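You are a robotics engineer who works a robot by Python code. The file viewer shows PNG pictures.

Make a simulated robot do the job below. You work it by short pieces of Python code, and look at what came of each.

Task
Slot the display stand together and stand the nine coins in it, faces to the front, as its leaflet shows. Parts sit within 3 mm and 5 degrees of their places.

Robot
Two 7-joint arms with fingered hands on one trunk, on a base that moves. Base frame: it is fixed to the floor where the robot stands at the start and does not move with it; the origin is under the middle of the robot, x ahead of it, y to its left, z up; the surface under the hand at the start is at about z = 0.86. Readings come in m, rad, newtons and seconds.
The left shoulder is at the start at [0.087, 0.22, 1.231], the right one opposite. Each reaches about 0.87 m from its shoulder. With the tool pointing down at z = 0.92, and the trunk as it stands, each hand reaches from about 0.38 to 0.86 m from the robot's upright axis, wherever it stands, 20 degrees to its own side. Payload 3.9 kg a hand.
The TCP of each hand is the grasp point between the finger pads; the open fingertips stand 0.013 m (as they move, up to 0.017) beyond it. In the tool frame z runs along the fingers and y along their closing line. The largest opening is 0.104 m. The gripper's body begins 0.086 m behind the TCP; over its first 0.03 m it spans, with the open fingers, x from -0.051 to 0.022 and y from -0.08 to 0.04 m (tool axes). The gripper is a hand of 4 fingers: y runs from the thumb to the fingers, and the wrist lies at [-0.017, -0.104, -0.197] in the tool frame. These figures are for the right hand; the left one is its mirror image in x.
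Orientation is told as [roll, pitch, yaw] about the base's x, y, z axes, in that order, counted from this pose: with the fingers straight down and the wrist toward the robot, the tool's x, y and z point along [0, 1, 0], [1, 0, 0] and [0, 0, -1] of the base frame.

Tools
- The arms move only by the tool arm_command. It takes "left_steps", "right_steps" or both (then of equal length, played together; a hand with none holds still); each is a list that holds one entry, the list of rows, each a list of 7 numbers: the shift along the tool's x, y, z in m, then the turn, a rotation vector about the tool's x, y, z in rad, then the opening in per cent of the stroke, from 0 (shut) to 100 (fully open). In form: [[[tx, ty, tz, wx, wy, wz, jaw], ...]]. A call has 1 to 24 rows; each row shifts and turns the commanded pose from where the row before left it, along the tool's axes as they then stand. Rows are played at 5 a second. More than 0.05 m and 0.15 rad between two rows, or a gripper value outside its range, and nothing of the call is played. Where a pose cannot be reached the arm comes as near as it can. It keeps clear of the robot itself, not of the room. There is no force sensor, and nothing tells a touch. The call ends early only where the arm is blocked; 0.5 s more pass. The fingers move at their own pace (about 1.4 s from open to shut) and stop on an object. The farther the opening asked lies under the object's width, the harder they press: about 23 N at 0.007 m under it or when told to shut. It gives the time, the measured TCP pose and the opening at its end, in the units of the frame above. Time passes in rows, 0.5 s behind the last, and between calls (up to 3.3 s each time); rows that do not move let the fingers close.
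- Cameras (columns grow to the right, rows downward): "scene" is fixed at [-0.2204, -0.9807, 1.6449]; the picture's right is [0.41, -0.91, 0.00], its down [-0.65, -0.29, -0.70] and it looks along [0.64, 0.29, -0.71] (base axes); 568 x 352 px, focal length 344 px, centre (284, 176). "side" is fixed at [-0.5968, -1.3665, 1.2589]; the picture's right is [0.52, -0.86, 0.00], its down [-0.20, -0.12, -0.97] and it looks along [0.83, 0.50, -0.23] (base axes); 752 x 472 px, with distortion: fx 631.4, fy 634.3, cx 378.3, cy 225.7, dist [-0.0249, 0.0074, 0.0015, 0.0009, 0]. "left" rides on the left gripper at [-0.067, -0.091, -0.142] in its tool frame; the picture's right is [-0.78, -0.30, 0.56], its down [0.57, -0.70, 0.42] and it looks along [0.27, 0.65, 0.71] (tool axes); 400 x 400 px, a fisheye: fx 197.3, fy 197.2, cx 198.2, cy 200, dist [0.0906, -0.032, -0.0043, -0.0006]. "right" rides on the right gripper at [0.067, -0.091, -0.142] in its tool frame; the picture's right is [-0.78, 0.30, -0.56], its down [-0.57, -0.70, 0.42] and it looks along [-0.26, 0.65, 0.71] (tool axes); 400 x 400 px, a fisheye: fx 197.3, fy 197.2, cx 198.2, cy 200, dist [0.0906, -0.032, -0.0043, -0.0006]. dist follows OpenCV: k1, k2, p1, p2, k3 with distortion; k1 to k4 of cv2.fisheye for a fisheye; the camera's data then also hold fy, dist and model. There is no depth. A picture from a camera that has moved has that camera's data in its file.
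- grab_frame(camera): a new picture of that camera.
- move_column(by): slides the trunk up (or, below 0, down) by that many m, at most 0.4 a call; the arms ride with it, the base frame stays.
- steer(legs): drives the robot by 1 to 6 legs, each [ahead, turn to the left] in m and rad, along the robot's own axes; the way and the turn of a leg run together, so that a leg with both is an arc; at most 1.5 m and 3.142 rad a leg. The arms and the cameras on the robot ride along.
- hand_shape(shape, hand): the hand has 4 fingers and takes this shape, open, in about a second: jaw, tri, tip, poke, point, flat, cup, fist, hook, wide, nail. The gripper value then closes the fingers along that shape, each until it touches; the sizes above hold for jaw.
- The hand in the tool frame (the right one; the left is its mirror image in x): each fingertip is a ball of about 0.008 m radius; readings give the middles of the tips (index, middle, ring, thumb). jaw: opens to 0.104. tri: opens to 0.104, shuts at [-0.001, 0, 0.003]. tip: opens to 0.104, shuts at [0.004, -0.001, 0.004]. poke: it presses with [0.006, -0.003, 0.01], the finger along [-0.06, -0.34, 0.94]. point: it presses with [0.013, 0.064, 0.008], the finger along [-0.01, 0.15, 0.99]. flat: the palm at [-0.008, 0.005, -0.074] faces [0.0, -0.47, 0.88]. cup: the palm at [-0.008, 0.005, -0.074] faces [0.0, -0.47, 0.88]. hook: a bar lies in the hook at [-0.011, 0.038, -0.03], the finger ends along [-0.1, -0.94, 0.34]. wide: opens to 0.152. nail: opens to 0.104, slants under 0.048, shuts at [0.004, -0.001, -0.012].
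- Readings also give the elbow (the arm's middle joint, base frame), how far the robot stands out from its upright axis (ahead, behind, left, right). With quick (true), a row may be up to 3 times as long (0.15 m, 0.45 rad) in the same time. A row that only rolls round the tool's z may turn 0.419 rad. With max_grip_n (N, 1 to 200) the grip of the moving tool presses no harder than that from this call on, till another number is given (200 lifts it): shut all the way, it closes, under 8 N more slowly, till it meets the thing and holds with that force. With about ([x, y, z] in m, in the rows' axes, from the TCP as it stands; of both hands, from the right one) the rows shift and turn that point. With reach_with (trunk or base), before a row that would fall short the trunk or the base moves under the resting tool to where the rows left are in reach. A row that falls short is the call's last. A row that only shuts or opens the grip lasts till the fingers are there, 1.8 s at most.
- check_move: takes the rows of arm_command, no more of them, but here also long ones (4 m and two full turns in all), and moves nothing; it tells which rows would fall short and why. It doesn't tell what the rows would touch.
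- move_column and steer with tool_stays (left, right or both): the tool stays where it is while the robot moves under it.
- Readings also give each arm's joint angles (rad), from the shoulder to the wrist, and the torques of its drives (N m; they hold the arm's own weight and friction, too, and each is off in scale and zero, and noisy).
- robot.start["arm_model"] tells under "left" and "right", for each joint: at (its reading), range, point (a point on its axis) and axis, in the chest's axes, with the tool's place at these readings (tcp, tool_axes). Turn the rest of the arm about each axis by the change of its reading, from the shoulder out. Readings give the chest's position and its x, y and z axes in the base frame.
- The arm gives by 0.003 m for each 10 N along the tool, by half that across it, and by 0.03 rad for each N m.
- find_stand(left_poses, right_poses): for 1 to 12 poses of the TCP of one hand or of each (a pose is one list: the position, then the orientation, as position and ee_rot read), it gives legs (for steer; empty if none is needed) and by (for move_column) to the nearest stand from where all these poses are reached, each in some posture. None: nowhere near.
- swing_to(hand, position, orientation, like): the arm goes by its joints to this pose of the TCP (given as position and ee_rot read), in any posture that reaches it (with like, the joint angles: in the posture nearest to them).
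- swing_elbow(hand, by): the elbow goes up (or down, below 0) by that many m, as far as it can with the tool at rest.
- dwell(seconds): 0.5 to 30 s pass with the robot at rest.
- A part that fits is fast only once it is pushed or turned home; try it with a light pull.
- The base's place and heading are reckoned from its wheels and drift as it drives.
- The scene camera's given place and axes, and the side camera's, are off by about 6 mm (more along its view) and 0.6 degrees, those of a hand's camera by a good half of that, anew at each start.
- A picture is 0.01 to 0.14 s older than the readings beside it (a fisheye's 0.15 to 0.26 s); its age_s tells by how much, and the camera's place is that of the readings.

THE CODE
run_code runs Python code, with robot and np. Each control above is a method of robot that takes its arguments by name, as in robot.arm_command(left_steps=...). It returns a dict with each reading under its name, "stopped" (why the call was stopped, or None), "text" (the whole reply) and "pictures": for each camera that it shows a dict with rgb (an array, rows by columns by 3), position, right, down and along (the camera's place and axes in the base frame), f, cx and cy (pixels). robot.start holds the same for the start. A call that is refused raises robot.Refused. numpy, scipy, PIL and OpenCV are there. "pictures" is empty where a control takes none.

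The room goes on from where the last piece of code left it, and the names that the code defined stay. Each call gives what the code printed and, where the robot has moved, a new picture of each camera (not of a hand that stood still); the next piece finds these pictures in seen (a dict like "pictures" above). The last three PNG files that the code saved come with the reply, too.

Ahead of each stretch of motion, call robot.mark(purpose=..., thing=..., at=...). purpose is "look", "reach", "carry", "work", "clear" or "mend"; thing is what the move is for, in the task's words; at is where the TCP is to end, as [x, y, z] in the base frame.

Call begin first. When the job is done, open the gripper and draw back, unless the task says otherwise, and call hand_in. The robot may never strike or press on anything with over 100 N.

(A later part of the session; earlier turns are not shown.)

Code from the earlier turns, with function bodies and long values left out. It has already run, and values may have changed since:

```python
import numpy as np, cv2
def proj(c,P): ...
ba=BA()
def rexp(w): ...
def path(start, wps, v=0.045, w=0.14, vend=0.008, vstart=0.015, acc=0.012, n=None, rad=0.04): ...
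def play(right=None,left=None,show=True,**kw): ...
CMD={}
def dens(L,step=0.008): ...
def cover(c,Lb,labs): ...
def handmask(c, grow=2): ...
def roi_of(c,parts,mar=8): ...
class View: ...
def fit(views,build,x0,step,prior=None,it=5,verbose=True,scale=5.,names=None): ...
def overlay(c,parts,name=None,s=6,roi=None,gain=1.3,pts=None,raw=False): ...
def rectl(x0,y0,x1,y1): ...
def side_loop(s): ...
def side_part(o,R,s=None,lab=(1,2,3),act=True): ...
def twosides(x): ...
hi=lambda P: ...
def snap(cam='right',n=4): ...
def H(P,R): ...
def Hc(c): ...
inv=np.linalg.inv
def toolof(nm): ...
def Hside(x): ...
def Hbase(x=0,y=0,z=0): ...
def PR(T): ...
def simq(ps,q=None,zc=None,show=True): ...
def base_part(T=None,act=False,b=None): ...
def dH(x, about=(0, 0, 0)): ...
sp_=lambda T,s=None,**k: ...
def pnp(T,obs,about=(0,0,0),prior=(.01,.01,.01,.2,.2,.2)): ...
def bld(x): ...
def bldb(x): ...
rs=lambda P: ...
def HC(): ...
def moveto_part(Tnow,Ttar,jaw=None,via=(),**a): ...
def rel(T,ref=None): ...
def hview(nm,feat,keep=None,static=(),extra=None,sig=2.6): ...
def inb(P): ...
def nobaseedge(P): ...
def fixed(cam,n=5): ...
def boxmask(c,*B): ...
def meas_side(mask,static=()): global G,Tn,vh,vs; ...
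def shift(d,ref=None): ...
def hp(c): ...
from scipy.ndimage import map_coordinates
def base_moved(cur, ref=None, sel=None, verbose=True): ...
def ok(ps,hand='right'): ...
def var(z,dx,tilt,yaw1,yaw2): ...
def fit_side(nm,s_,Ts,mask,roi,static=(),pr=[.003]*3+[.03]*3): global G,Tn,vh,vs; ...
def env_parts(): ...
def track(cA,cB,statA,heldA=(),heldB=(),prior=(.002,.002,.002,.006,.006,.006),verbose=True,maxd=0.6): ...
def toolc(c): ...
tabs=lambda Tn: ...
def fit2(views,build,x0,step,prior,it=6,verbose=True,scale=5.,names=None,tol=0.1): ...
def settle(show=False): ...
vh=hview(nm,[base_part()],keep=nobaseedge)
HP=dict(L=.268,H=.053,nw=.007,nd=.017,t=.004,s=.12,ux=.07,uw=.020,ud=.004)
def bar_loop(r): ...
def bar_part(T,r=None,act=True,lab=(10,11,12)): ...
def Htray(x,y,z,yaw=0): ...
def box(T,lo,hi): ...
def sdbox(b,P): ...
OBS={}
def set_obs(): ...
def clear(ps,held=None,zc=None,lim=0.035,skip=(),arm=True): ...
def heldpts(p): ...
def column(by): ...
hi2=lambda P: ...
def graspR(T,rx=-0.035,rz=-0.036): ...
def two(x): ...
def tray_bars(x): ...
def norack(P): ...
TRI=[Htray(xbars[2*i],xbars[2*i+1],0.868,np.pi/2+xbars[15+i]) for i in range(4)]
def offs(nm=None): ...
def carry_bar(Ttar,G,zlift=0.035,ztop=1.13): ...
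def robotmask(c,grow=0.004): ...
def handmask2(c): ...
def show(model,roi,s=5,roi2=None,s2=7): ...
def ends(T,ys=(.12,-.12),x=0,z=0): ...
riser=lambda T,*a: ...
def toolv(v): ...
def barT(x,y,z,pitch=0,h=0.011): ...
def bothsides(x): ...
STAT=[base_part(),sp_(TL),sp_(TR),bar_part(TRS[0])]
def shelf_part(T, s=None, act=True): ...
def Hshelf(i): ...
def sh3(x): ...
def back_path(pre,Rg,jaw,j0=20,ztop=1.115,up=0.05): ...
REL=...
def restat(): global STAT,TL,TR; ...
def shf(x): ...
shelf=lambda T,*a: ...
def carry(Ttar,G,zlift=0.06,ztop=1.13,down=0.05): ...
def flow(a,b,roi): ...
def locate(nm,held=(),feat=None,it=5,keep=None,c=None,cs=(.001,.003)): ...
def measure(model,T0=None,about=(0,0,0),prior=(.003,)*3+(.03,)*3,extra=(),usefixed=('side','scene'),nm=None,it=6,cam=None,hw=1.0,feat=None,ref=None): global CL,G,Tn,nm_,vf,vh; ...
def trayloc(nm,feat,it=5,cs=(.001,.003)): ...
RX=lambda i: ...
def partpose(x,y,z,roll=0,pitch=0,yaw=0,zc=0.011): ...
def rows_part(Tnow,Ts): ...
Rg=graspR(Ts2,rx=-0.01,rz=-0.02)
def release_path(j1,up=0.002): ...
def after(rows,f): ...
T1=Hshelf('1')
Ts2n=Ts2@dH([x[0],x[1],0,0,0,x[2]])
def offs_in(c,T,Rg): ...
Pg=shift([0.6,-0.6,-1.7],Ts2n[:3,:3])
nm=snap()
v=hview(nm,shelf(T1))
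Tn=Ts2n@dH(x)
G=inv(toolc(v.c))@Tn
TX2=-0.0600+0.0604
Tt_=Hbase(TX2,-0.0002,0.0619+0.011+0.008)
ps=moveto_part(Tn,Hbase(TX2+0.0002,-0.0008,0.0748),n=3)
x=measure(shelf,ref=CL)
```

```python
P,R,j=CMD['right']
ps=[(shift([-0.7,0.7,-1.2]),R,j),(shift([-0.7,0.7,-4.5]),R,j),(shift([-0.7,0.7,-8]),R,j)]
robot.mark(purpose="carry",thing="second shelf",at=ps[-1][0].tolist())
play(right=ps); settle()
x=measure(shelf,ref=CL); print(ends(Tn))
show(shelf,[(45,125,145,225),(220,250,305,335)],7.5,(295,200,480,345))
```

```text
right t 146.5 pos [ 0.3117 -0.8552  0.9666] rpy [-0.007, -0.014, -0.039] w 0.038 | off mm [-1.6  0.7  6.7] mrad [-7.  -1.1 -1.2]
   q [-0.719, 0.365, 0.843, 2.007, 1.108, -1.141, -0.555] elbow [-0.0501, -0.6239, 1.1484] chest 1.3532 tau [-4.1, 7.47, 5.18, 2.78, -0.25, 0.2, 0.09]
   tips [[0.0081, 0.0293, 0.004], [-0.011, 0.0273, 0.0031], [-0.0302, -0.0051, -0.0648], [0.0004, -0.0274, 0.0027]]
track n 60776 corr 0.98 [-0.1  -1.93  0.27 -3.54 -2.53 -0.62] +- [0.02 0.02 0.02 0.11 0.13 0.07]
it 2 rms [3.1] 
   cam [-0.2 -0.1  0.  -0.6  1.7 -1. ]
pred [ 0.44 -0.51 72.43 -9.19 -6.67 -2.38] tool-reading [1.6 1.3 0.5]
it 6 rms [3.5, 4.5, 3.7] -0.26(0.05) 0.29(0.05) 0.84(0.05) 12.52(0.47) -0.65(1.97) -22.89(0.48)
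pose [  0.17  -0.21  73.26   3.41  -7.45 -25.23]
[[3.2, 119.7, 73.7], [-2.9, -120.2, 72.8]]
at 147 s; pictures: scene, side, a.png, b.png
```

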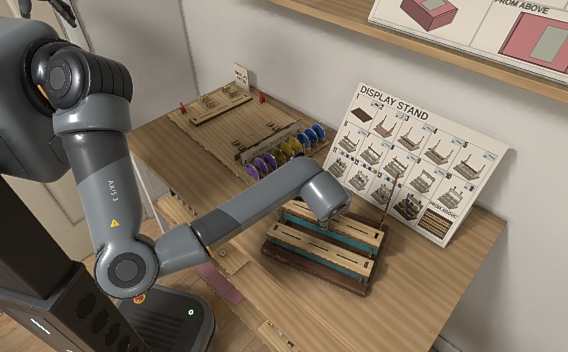

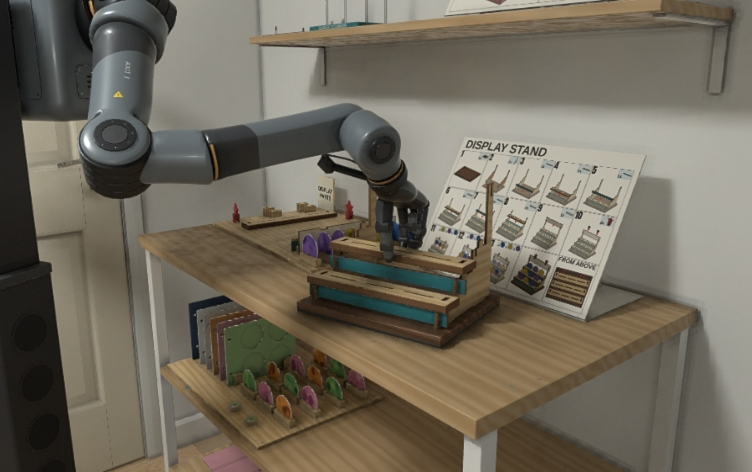

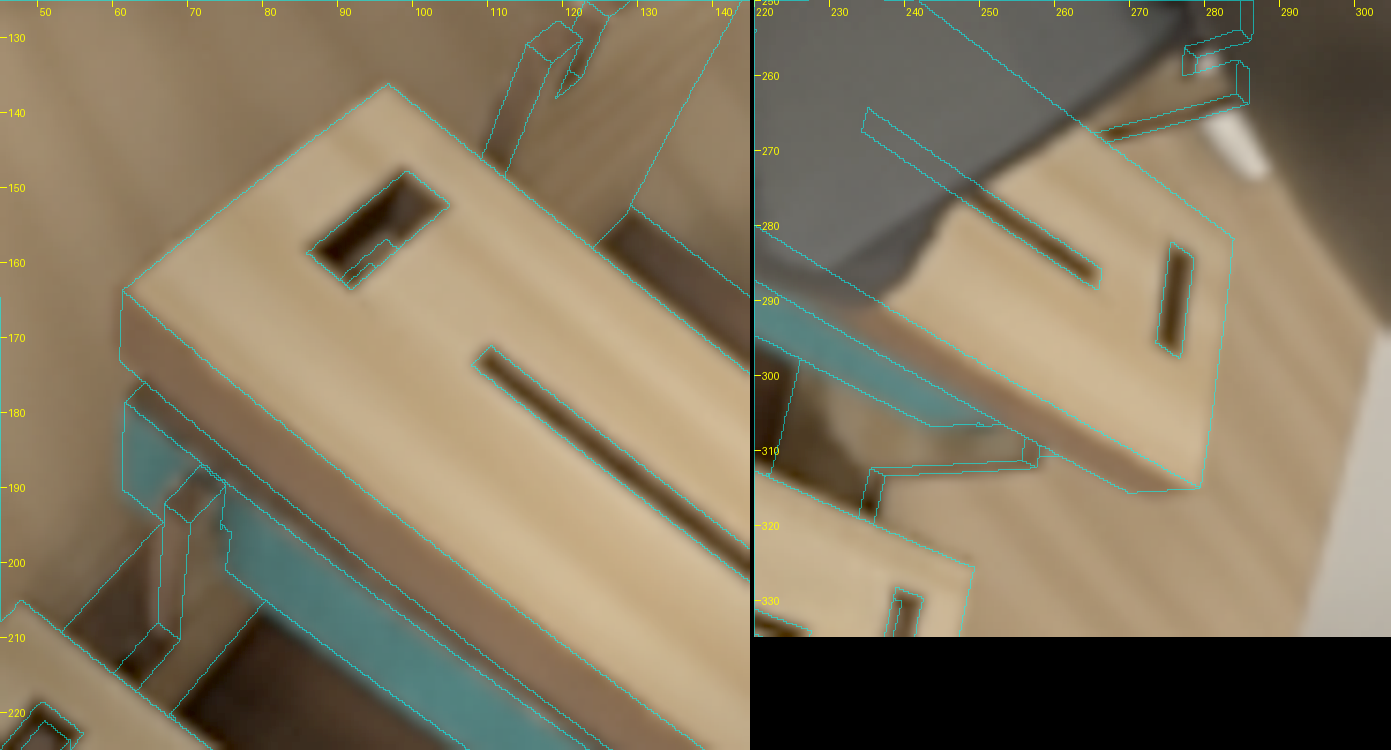

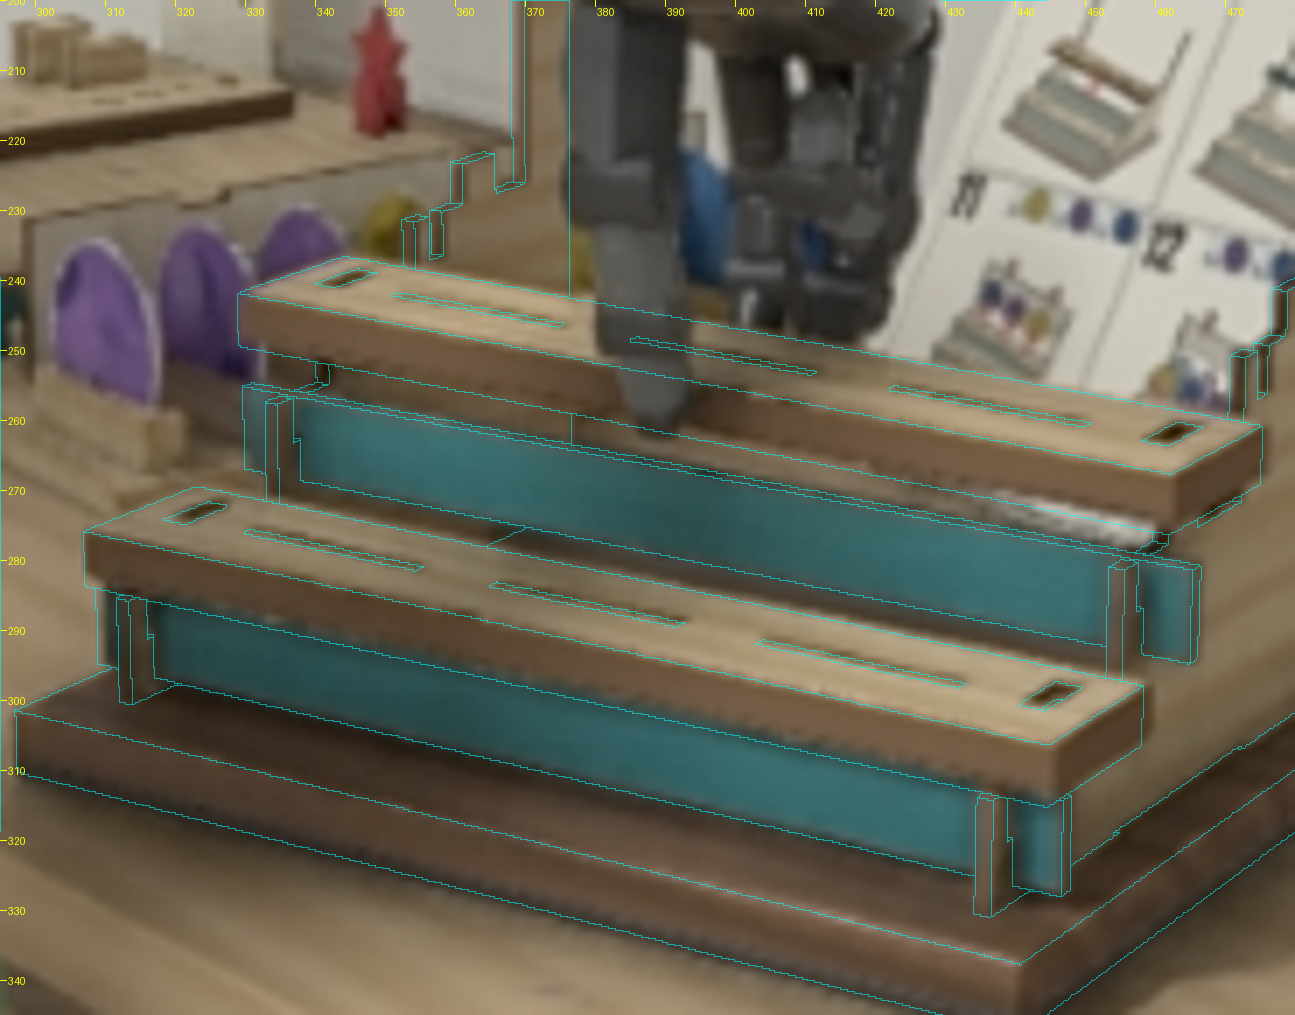

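```python
P,R,j=CMD['right']
def rowsrel(L,j=None,about=None):
    # rows: (dx,dy,dz mm in plate axes, roll,pitch,yaw mrad), all counted from the present command
    P,R,j0=CMD['right']; B=Hbase()[:3,:3]; c=P if about is None else about; out=[]
    for l in L:
        l=np.r_[l,np.zeros(6-len(l))]*1e-3; Q=rexp(B@l[3:6]); out.append((c+Q@(P-c)+B@l[:3],Q@R,j0 if j is None else j))
    return out
ps=rowsrel([(0.2,0,7.2,0,0,4),(0.2,0,7.2,0,0,17),(0.2,0,6.5,0,0,27),(0.2,0,5.2,0,0,31),(0.2,0,3.2,0,0,26),(0.2,0,1.2,0,0,25)],about=Tn[:3,3])
robot.mark(purpose="mend",thing="second shelf",at=ps[-1][0].tolist())
play(right=ps); settle()
x=measure(shelf,ref=CL); print(ends(Tn))
show(shelf,[(45,125,145,225),(220,250,305,335)],7.5,(295,200,480,345))
```

```text
right t 148.4 pos [ 0.3127 -0.8556  0.9631] rpy [0.001, -0.011, -0.008] w 0.038 | off mm [-0.8  0.4  2. ] mrad [1.  1.6 4.9]
   q [-0.707, 0.368, 0.852, 1.993, 1.129, -1.164, -0.592] elbow [-0.0442, -0.6242, 1.1505] chest 1.3513 tau [-4.43, 8.77, 8.91, 4.67, -0.57, 0.55, 0.15]
   tips [[0.0081, 0.0293, 0.004], [-0.011, 0.0273, 0.0031], [-0.0302, -0.0051, -0.0648], [-0.0005, -0.0286, 0.0023]]
track n 60534 corr 0.98 [-0.88 -1.56  1.81 -4.6  -1.44 -1.36] +- [0.02 0.02 0.02 0.11 0.14 0.07]
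it 3 rms [3.1] 
   cam [-0.3 -0.1 -0.2  2.2  4.8 -1. ]
pred [ 1.13  0.34 69.82  5.7  -7.57  5.01] tool-reading [ 1.9  1.4 -1.1]
it 6 rms [4.6, 6.6, 5.8] 0.14(0.15) -0.13(0.14) 1.21(0.15) -6.00(1.51) -81.96(6.37) -6.37(1.23)
pose [  1.26   0.2   71.02  -0.08 -89.53  -1.61]
[[1.5, 120.2, 71.0], [1.1, -119.8, 71.0]]
at 149 s; pictures: scene, right, side, a.png, b.png
```

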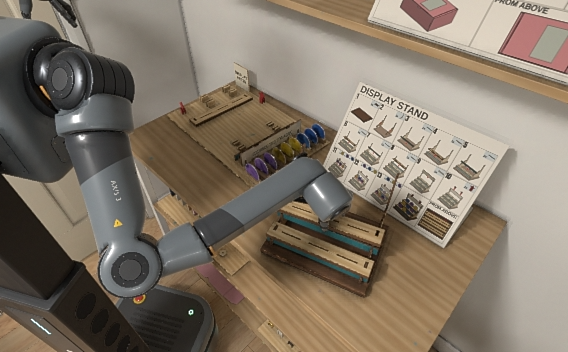

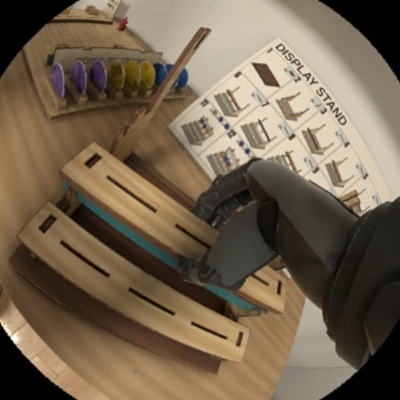

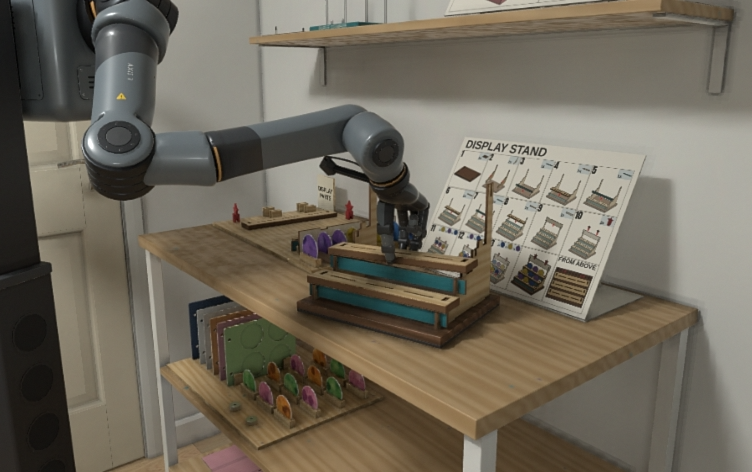

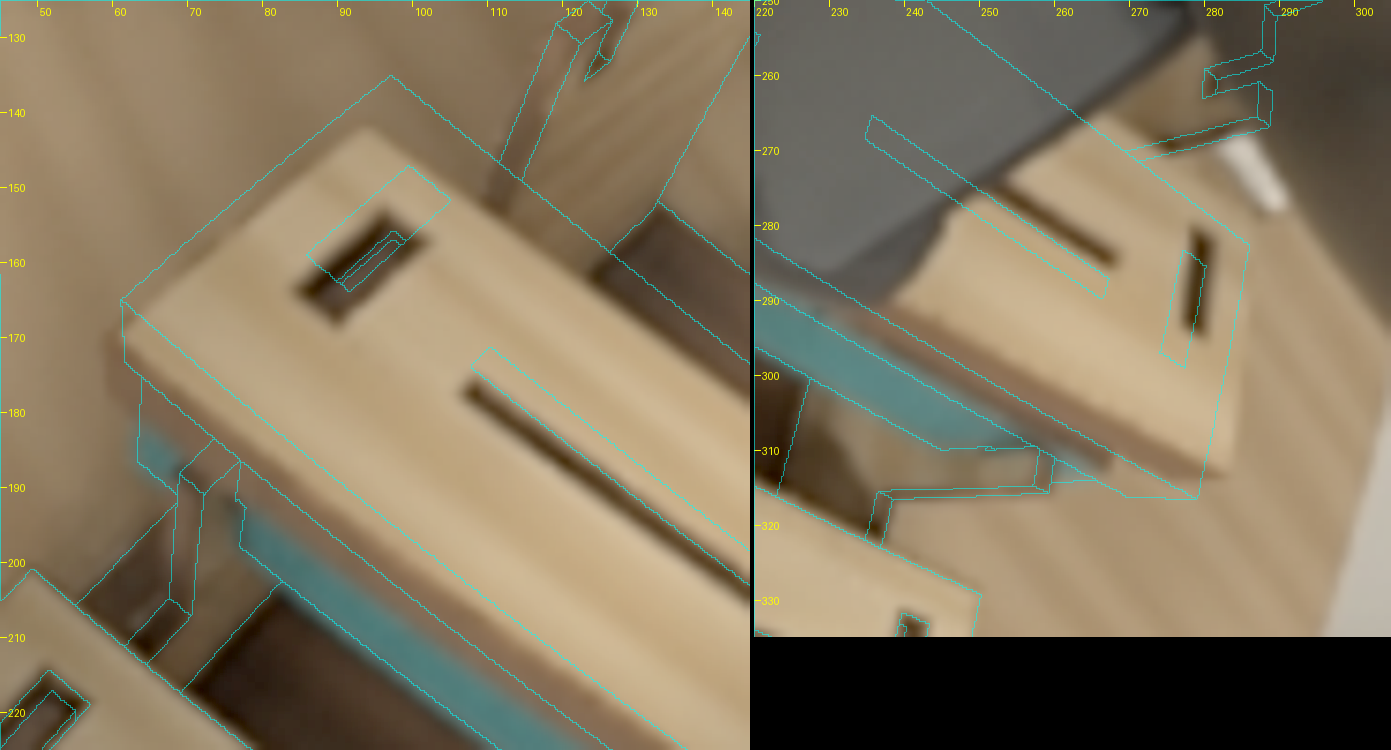

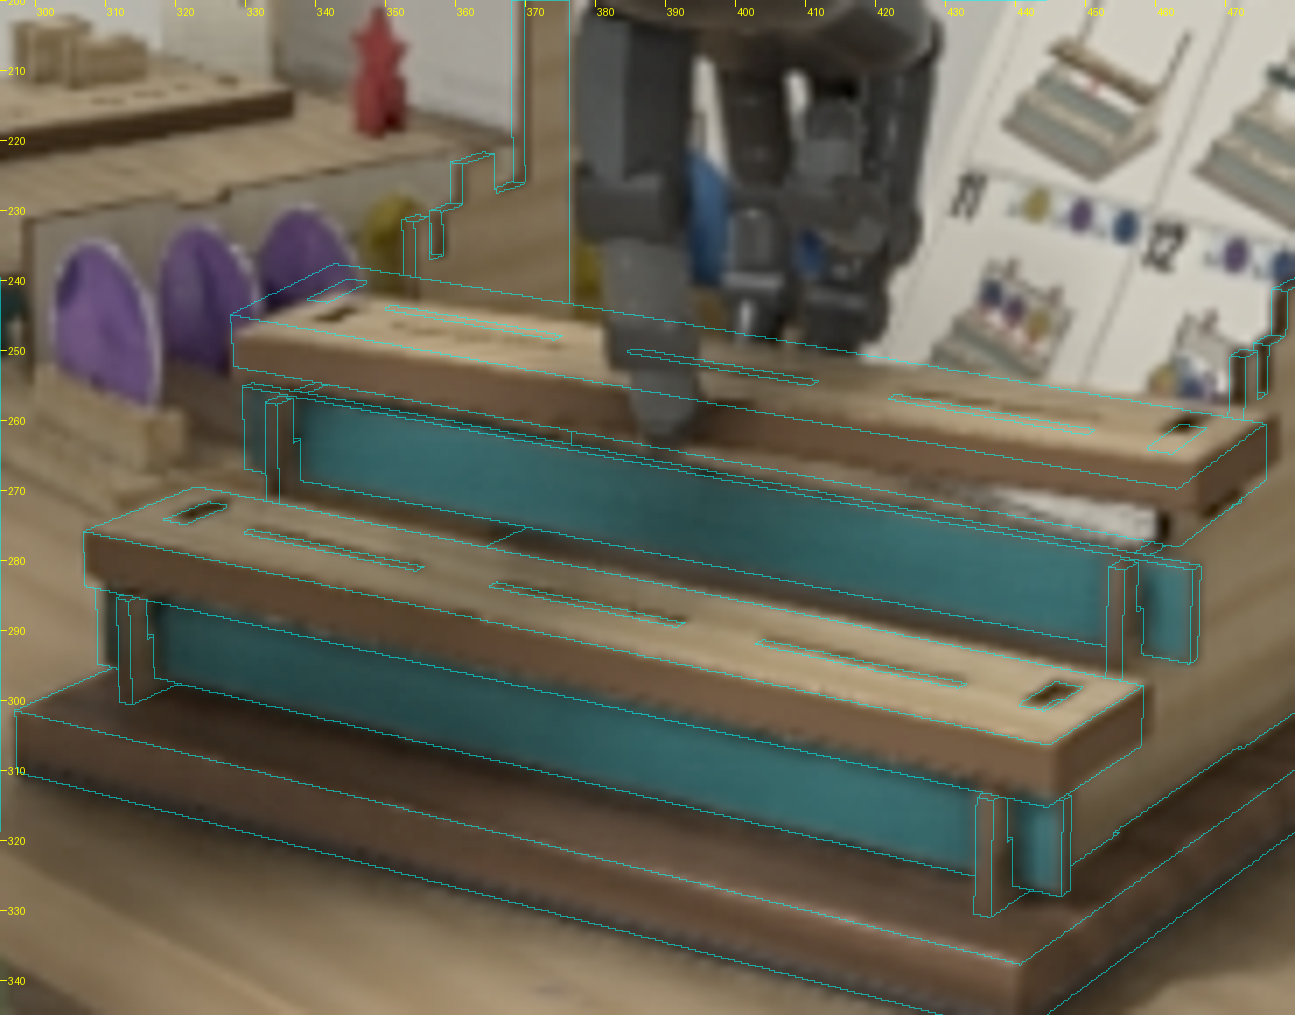

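```python
G=inv(toolc(CL))@Hbase(0.0012,0,0.0700)@dH([0,0,0,-0.027,0,0.012])
x=measure(shelf,nm=nm_,cam=CL); print(ends(Tn))
show(shelf,[(45,125,145,225),(220,250,305,335)],7.5,(295,200,480,345))
```

```text
pred [  1.2  -0.   70.  -27.    0.   12. ] tool-reading [ 1.9  1.4 -1.1]
it 4 rms [3.0, 4.8, 3.9] 0.21(0.04) -0.59(0.05) -0.95(0.04) -8.27(0.43) -3.57(1.70) 10.16(0.40)
pose [  1.41  -0.61  69.07 -35.25  -3.49  22.21]
[[-1.2, 119.3, 64.8], [4.1, -120.5, 73.3]]
at 149 s; pictures: a.png, b.png
```

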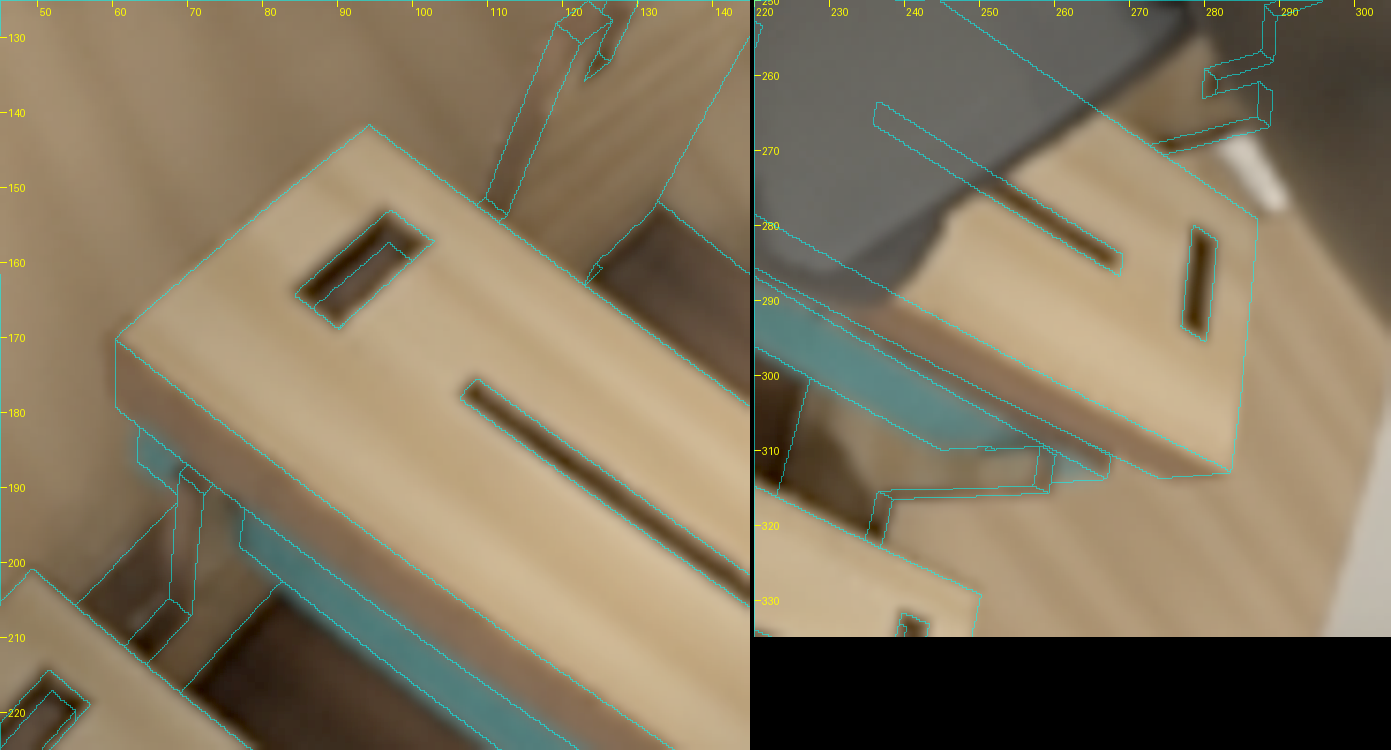

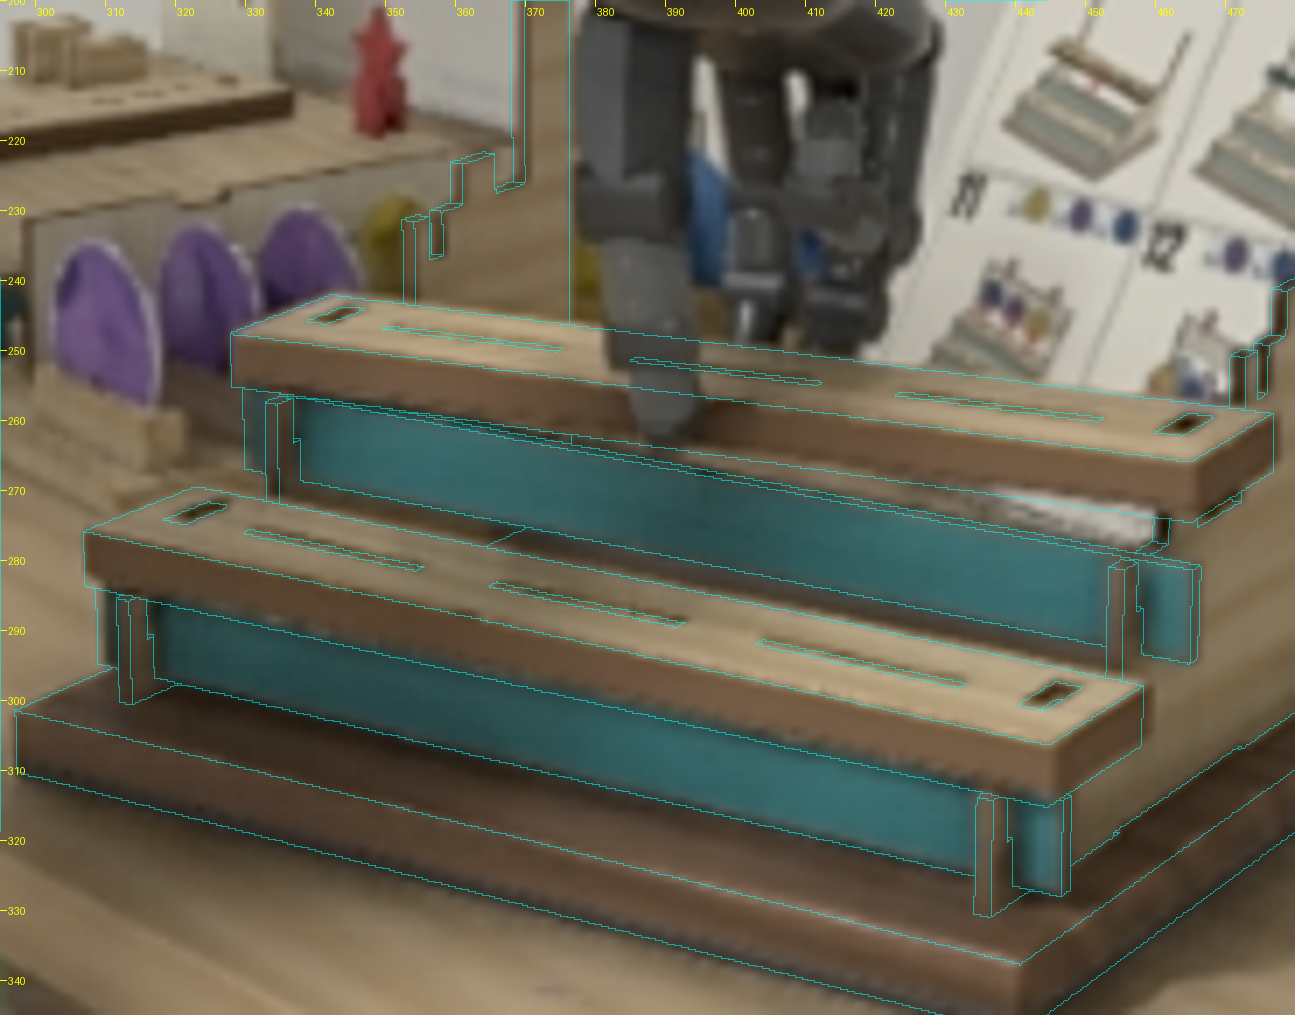

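```python
ps=rowsrel([(-0.6,0.1,0,2,0,-9),(-1.1,0.2,-0.3,6,0,-18),(-1.4,0.2,-1.0,10,0,-26),(-1.1,0.2,-2.5,14,0,-22)],about=Tn[:3,3])
robot.mark(purpose="carry",thing="second shelf",at=ps[-1][0].tolist())
play(right=ps); settle()
open('lib14.py','w').write('''
def cost_of(views,parts,scale=5.):
    s=0
    for v in views:
        v.prep(parts); r=v.res(parts)*v.w; s+=np.log1p((r**2).mean(1)/scale**2).mean()
    return s
def slew(c,model,Ts,about=(0,0,0),rolls=(-.03,-.015,0,.015,.03),yaws=(-.04,-.02,0,.02,.04)):
    # coarse search of the held part's roll and yaw by the strength of the picture's edges along its outline
    g=cv2.GaussianBlur(c['rgb'].astype(np.float32),(0,0),1.0); E=np.sqrt((np.gradient(g,axis=0)**2+np.gradient(g,axis=1)**2).sum(-1)); m=handmask2(c); best=[]
    p=model(np.eye(4))[0]; L=np.concatenate([dens(l,0.002) for l in p['loops']]); camp=(inv(Ts)@np.r_[c['position'],1])[:3]; sg=np.sign((camp-p['o'])@p['R'][:,2])
    X=p['o']+np.c_[L,np.full(len(L),sg*p['t']/2)]@p['R'].T
    for a in np.arange(min(rolls),max(rolls)+1e-9,.005):
        for b in np.arange(min(yaws),max(yaws)+1e-9,.005):
            T=Ts@dH([0,0,0,a,0,b],about); uv=proj(c,X@T[:3,:3].T+T[:3,3])-.5; u=np.clip(uv.round().astype(int),0,399); k=~m[u[:,1],u[:,0]]
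            best.append((np.sqrt(map_coordinates(E,uv[k].T[::-1],order=1)).mean(),a,b))
    _,a,b=max(best); print('slew',round(a*1e3),round(b*1e3)); return dH([0,0,0,a,0,b],about)
def measure(model,T0=None,about=(0,0,0),prior=(.003,)*3+(.03,)*3,extra=(),usefixed=('side','scene'),nm=None,it=6,cam=None,hw=1.0,feat=None,ref=None,search=True):
    global vh,vf,Tn,G,nm_,CL
    nm_=nm=nm or snap(); ex0=[e[0] for e in extra]; c=cam
    if search:
        c0=ba.cam(nm); G=G@slew(c0,lambda T:model(T,*ex0),toolc(c0)@G,(inv(G)@[0,0,.003,1])[:3])
    if c is None:
        c=ba.cam(nm)
        if ref is not None: c=track(ref,c,STAT,model(toolc(ref)@G,*ex0),model(toolc(c)@G,*ex0))
        c=locate(nm,model(toolc(c)@G,*ex0),feat=feat,c=c)
    CL=c; Ts=toolc(c)@G
    if T0 is not None: Ts=Ts@T0
    print('pred',rel(Ts),'tool-reading',np.round((toolc(c)-toolof(nm))[:3,3]*1e3,1))
    vh=View(c,STAT,mask=handmask2(c),w=hw); vf=[]
    for k in usefixed:
        f=fixed(k); vf.append(View(f,STAT,mask=robotmask(f),w=1 if k=='side' else 0.6))
    x,sd=fit2([vh]+vf,lambda x:model(Ts@dH(x,about),*x[6:]),np.r_[np.zeros(6),ex0],[.0004]*3+[.003]*3+[.0005]*len(extra),list(prior)+[e[1] for e in extra],it=it)
    Tn=Ts@dH(x,about); G=inv(toolc(c))@Tn; print('pose',rel(Tn)); return x
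''')
exec(open('lib14.py').read())
x=measure(shelf,ref=CL); print(ends(Tn))
show(shelf,[(45,125,145,225),(220,250,305,335)],7.5,(295,200,480,345))
```

```text
right t 150.1 pos [ 0.3116 -0.8545  0.9592] rpy [0.015, -0.008, -0.034] w 0.038 | off mm [-0.8  1.3  0.6] mrad [1.2 5.  1.1]
   q [-0.705, 0.36, 0.85, 1.99, 1.124, -1.162, -0.571] elbow [-0.0434, -0.6214, 1.145] chest 1.3513 tau [-3.91, 10.26, 9.28, 5.13, -0.28, 0.7, 0.18]
   tips [[0.0081, 0.0293, 0.004], [-0.011, 0.0273, 0.0031], [-0.0302, -0.0051, -0.0648], [-0.0005, -0.0286, 0.0023]]
slew 30 5
track n 61296 corr 0.97 [-0.38 -2.19  0.79 -2.    2.19 -3.52] +- [0.02 0.02 0.02 0.11 0.14 0.07]
it 3 rms [3.1] 
   cam [ 0.4  0.2 -0.1  0.6 -2.5  2.1]
pred [-0.02  0.25 65.94 14.77 -2.48  3.25] tool-reading [1.9 0.9 0.4]
it 4 rms [3.0, 4.4, 3.7] -0.07(0.04) 0.05(0.04) -0.07(0.04) -3.96(0.41) 1.52(1.63) -1.23(0.39)
pose [-0.08  0.3  65.87 10.82 -0.96  2.03]
[[-0.3, 120.3, 67.2], [0.2, -119.7, 64.6]]
at 151 s; pictures: scene, right, side, a.png, b.png
```

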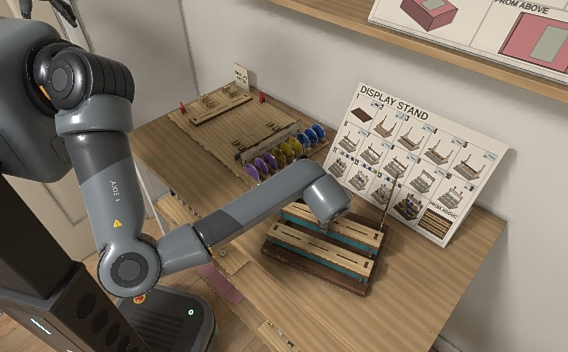

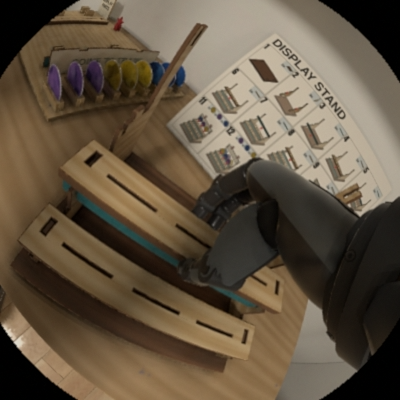

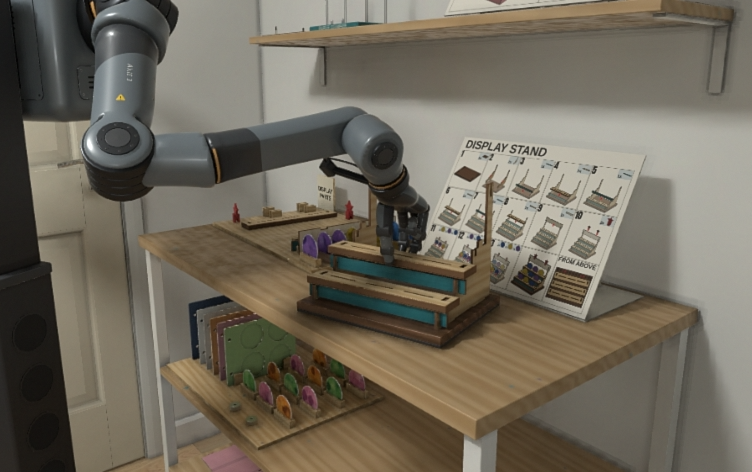

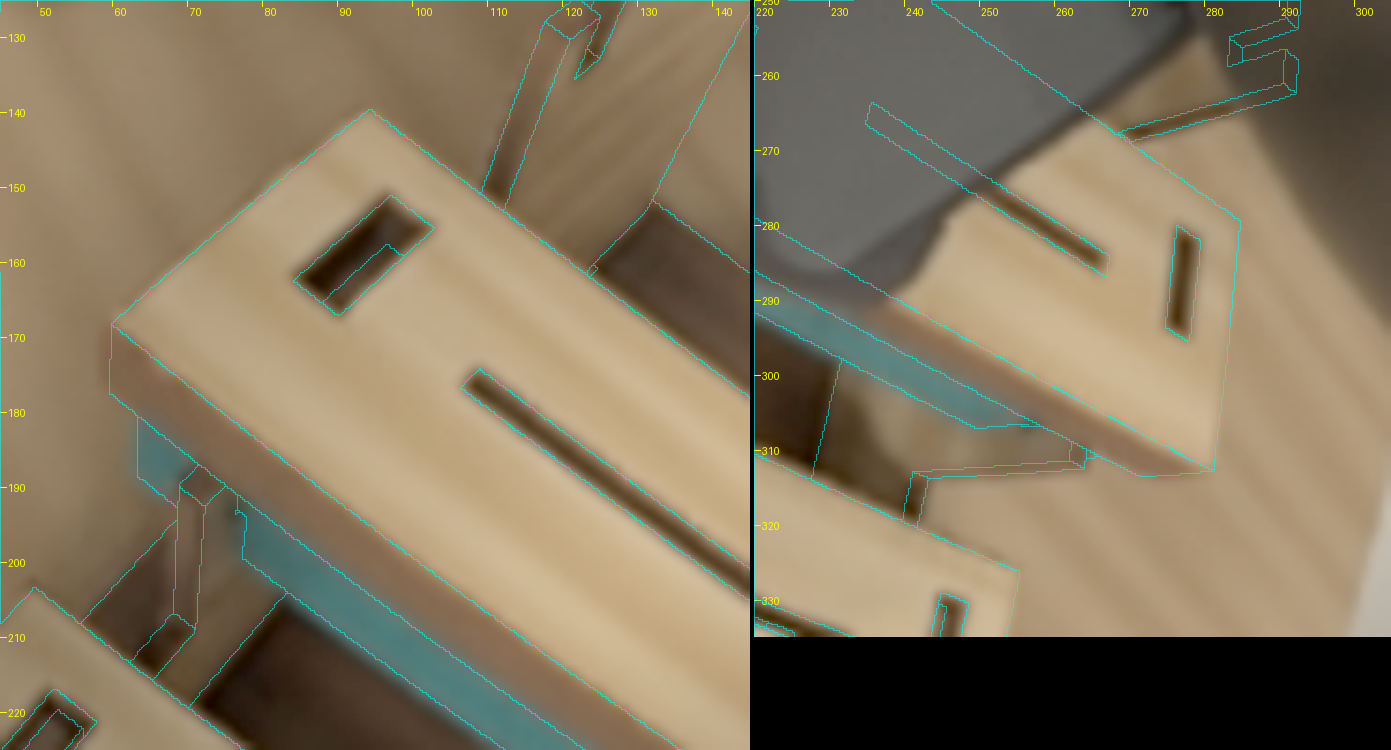

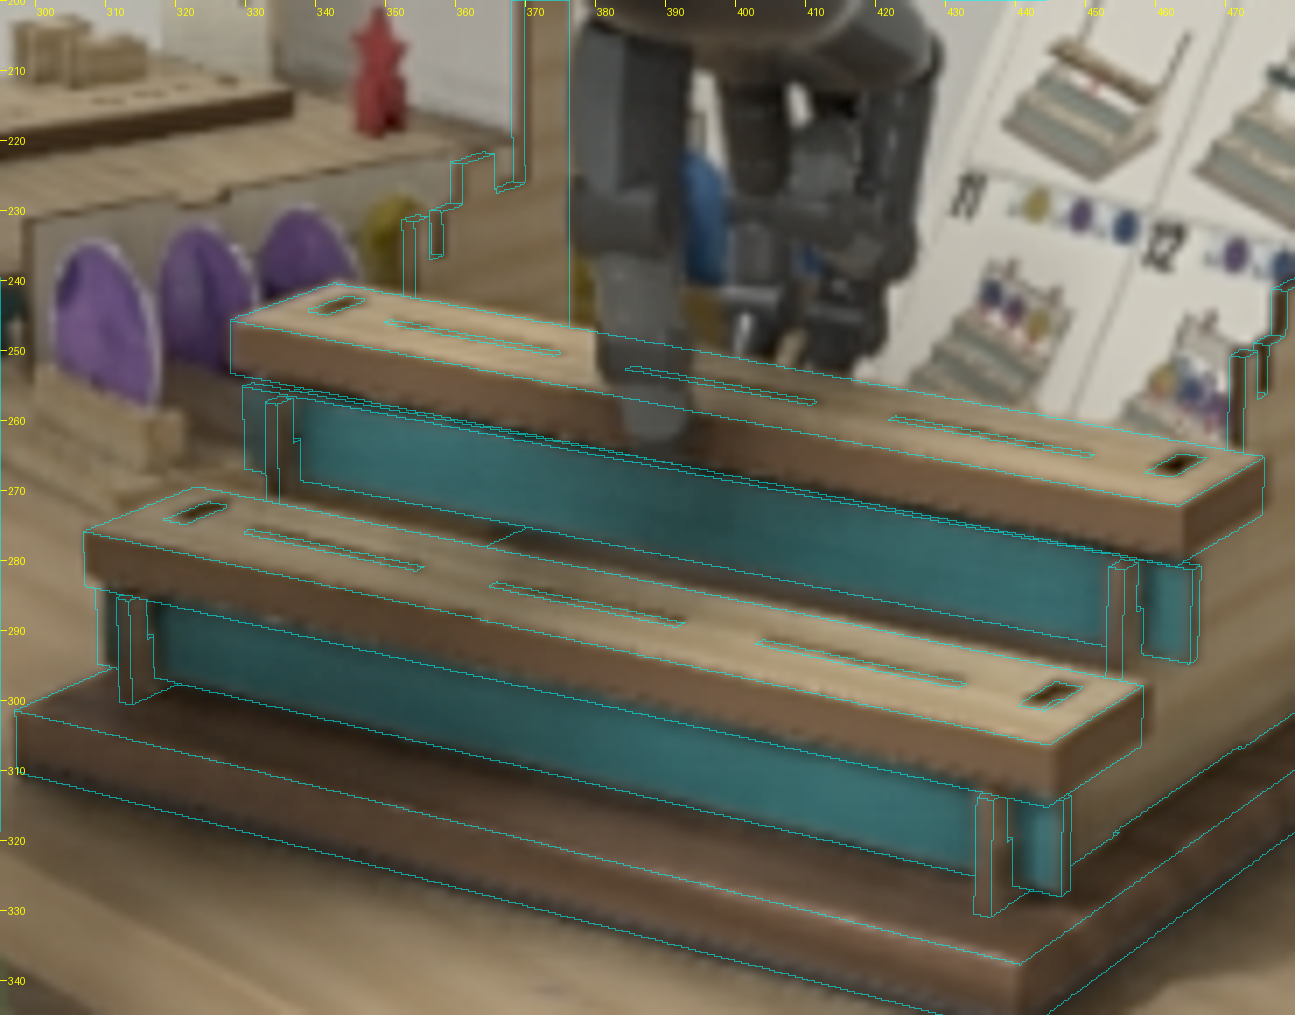

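```python
ps=rowsrel([(0.2,-0.2,-2.5,-6,0,-1),(0.3,-0.3,-5.2,-10,0,-2)],about=Tn[:3,3])
robot.mark(purpose="carry",thing="second shelf",at=ps[-1][0].tolist())
play(right=ps); settle()
x=measure(shelf,ref=CL); print(ends(Tn))
show(shelf,[(45,125,145,225),(220,250,305,335)],7.5,(295,200,480,345))
```

```text
right t 151.3 pos [ 0.3116 -0.8547  0.9555] rpy [0.006, -0.014, -0.033] w 0.038 | off mm [-1.1  1.3  2.1] mrad [ 2.  -1.2  3.9]
   q [-0.703, 0.353, 0.845, 1.984, 1.115, -1.147, -0.581] elbow [-0.0472, -0.6218, 1.1469] chest 1.3514 tau [-4.03, 8.84, 7.51, 4.14, -0.49, 0.61, 0.09]
   tips [[0.0081, 0.0293, 0.004], [-0.011, 0.0273, 0.0031], [-0.0302, -0.0051, -0.0648], [-0.0005, -0.0286, 0.0023]]
slew 0 0
track n 63165 corr 0.98 [-1.66 -1.44  0.13  0.38  0.1  -0.57] +- [0.02 0.01 0.02 0.1  0.12 0.06]
it 2 rms [3.1] 
   cam [-0.1  0.   0.1 -0.4 -0.6  0. ]
pred [ 0.01 -0.18 61.91  2.37 -3.61  1.98] tool-reading [ 0.7  2.1 -0.6]
it 3 rms [2.9, 4.5, 3.8] -0.10(0.05) 0.08(0.05) 0.29(0.05) -0.66(0.46) 8.74(1.68) -0.08(0.42)
pose [-0.09 -0.1  62.2   1.7   5.13  1.9 ]
[[-0.3, 119.9, 62.4], [0.1, -120.1, 62.0]]
at 152 s; pictures: scene, right, side, a.png, b.png
```

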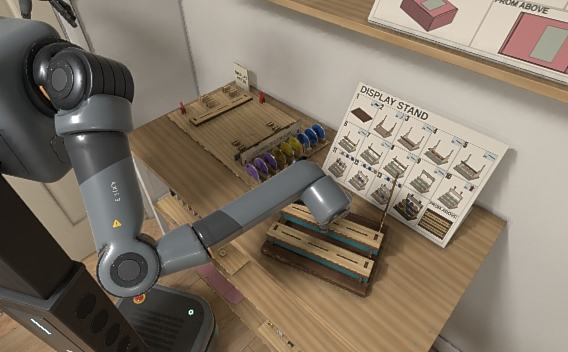

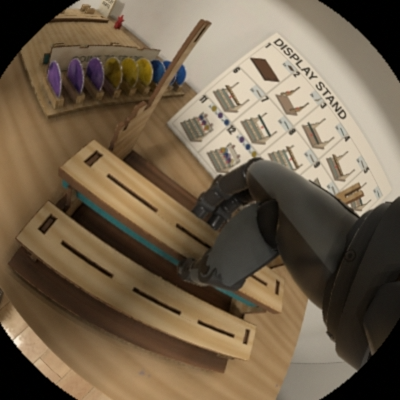

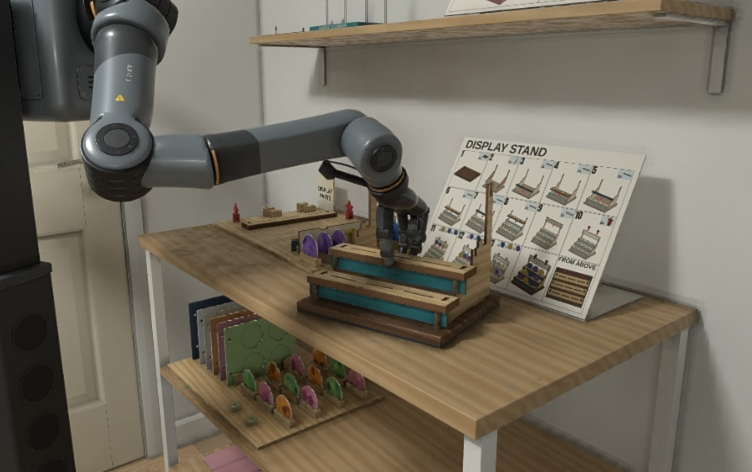

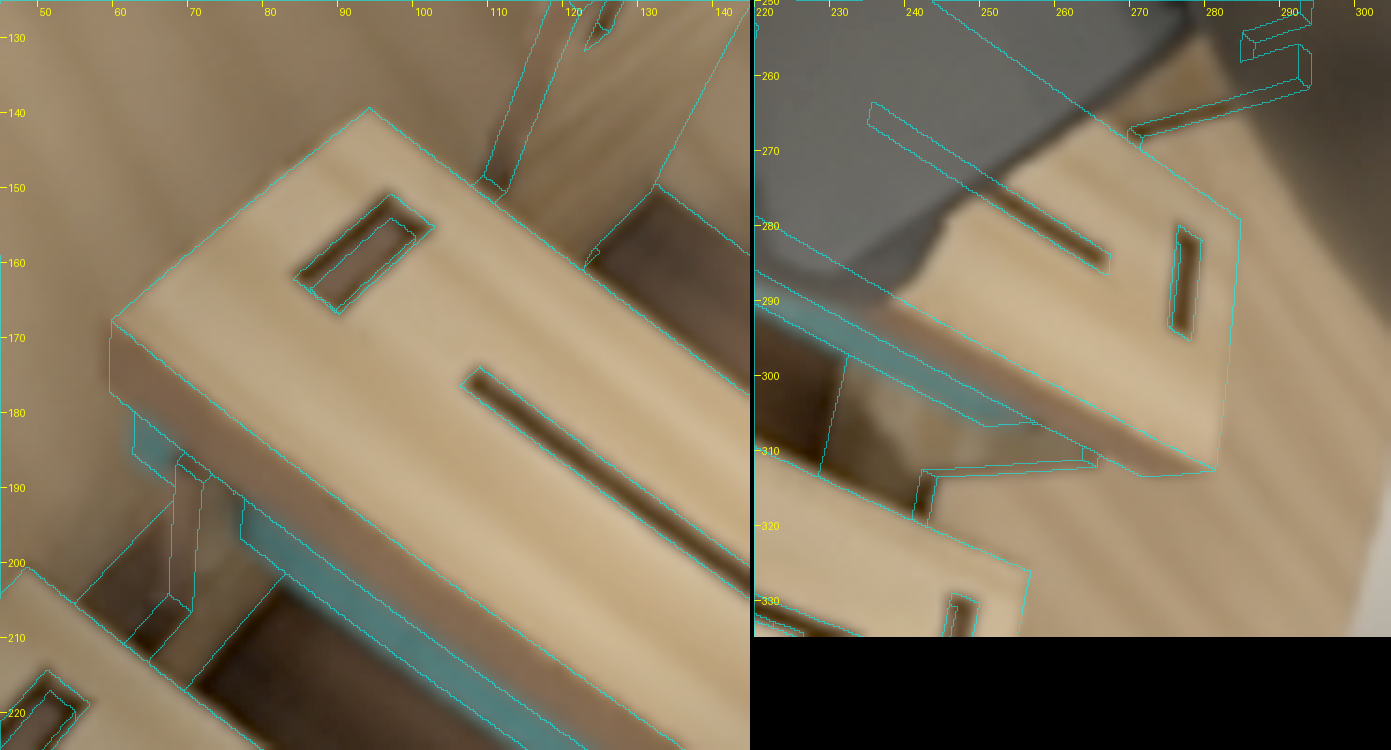

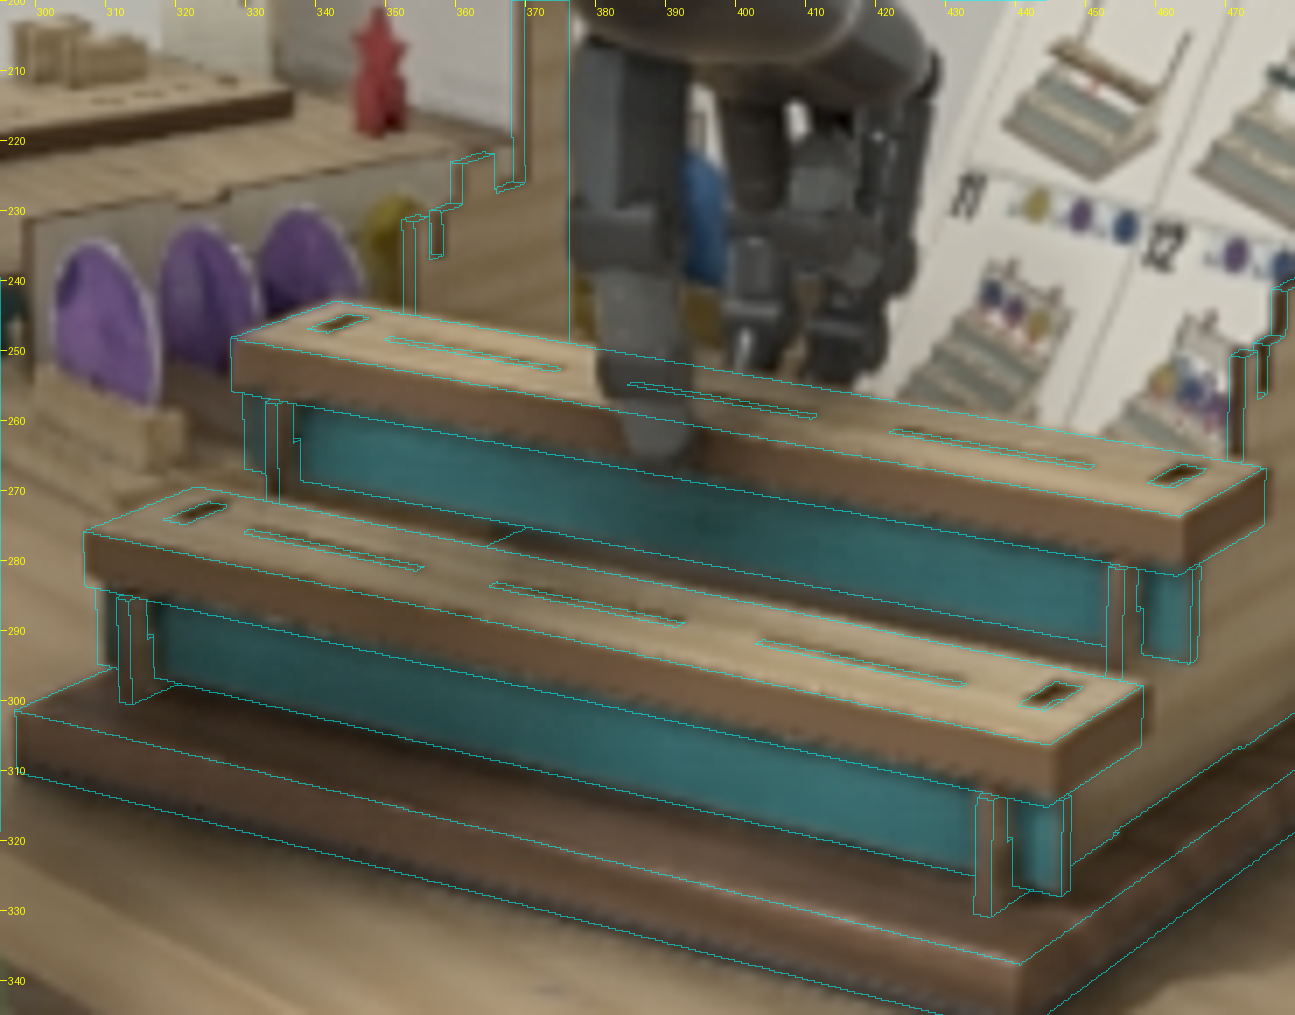

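```python
REL.append(('shelf',H([0.0000,-0.0001,0.0622],np.eye(3)))); restat()
OBS['shelf2']=box(Hbase(),[-.0272,-.134,.062],[.0173,.134,.0762])
Tg=TRI[2]; Pg=(Tg@[0.001-0.002,0.0,0.0195+0.001,1])[:3]; Rg=graspR(Tg,rx=0.13); pre=Pg+[0,0,0.042]
rel_=release_path(58)
ps=rel_+after(rel_,lambda:back_path(pre,Rg,12,j0=58))
clear(ps); print(len(ps)); print(Pg, OBS['header'][1:], rel(TRI[3],TRI[2]))
```

```text
rows 19 near: {'hand/shelf1': (28, 1), 'hand/riser2': (2, 1), 'hand/shelf2': (-11, 1), 'hand/postL': (21, 9), 'wrist/wallshelf': (15, 14), 'hand/header': (7, 19), 'hand/coins': (32, 18)}
   min wrist-shoulder 0.359 max 0.545
19
[ 0.6154 -0.5326  0.8885] (array([0.    , 0.    , 0.0265]), array([0.002 , 0.135 , 0.0265])) [-35.2   -0.82   0.     0.     0.    -1.37]
at 152 s; pictures: none, as the robot has not moved
```

```python
robot.mark(purpose="clear",thing="second shelf",at=ps[3][0].tolist())
play(right=ps[:2],show=False)
robot.mark(purpose="reach",thing="third riser",at=Pg.tolist())
play(right=ps[2:]); settle()
THUMB=(176,240,215,282)
nm=snap(); feat=[bar_part(TRI[2],lab=(14,15,16)),bar_part(TRI[3],HP,lab=(13,17,18))]
c=trayloc(nm,feat); e=offs_in(c,TRI[2],Rg); print(e*1e3)
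overlay(c,feat,'a.png',s=4,roi=(10,140,310,380),gain=1.8)
f=fixed('side'); overlay(f,STAT,'b.png',s=6,roi=(290,150,505,350))
```

```text
right t 157.0 pos [ 0.6129 -0.5317  0.9304] rpy [0.012, 0.133, 1.198] w 0.0127 | off mm [-2.5  0.9 -0.1] mrad [-0.2  7.9 -1.2]
   q [0.286, 0.813, -0.276, 1.538, 1.239, -1.271, -0.845] elbow [0.2581, -0.6713, 1.1646] chest 1.3513 tau [16.05, 9.95, 9.93, 4.39, -0.49, 0.48, 0.18]
   tips [[0.0086, 0.0147, 0.0038], [-0.0114, 0.0139, 0.0034], [-0.0293, -0.0077, -0.0536], [-0.0002, -0.0153, 0.0032]]
it 5 rms [2.5] 
   cam [ 0.3 -0.1  1.6 -4.  -3.2 -0.4]
tool in part frame: seen [ 0.94  2.72 61.72  7.84  6.09 -0.78]  cmd [-1.   0.  62.5  0.  -0.   0. ]
[ 1.939   2.7187 -0.7843]
at 157 s; pictures: scene, right, side, a.png, b.png
```

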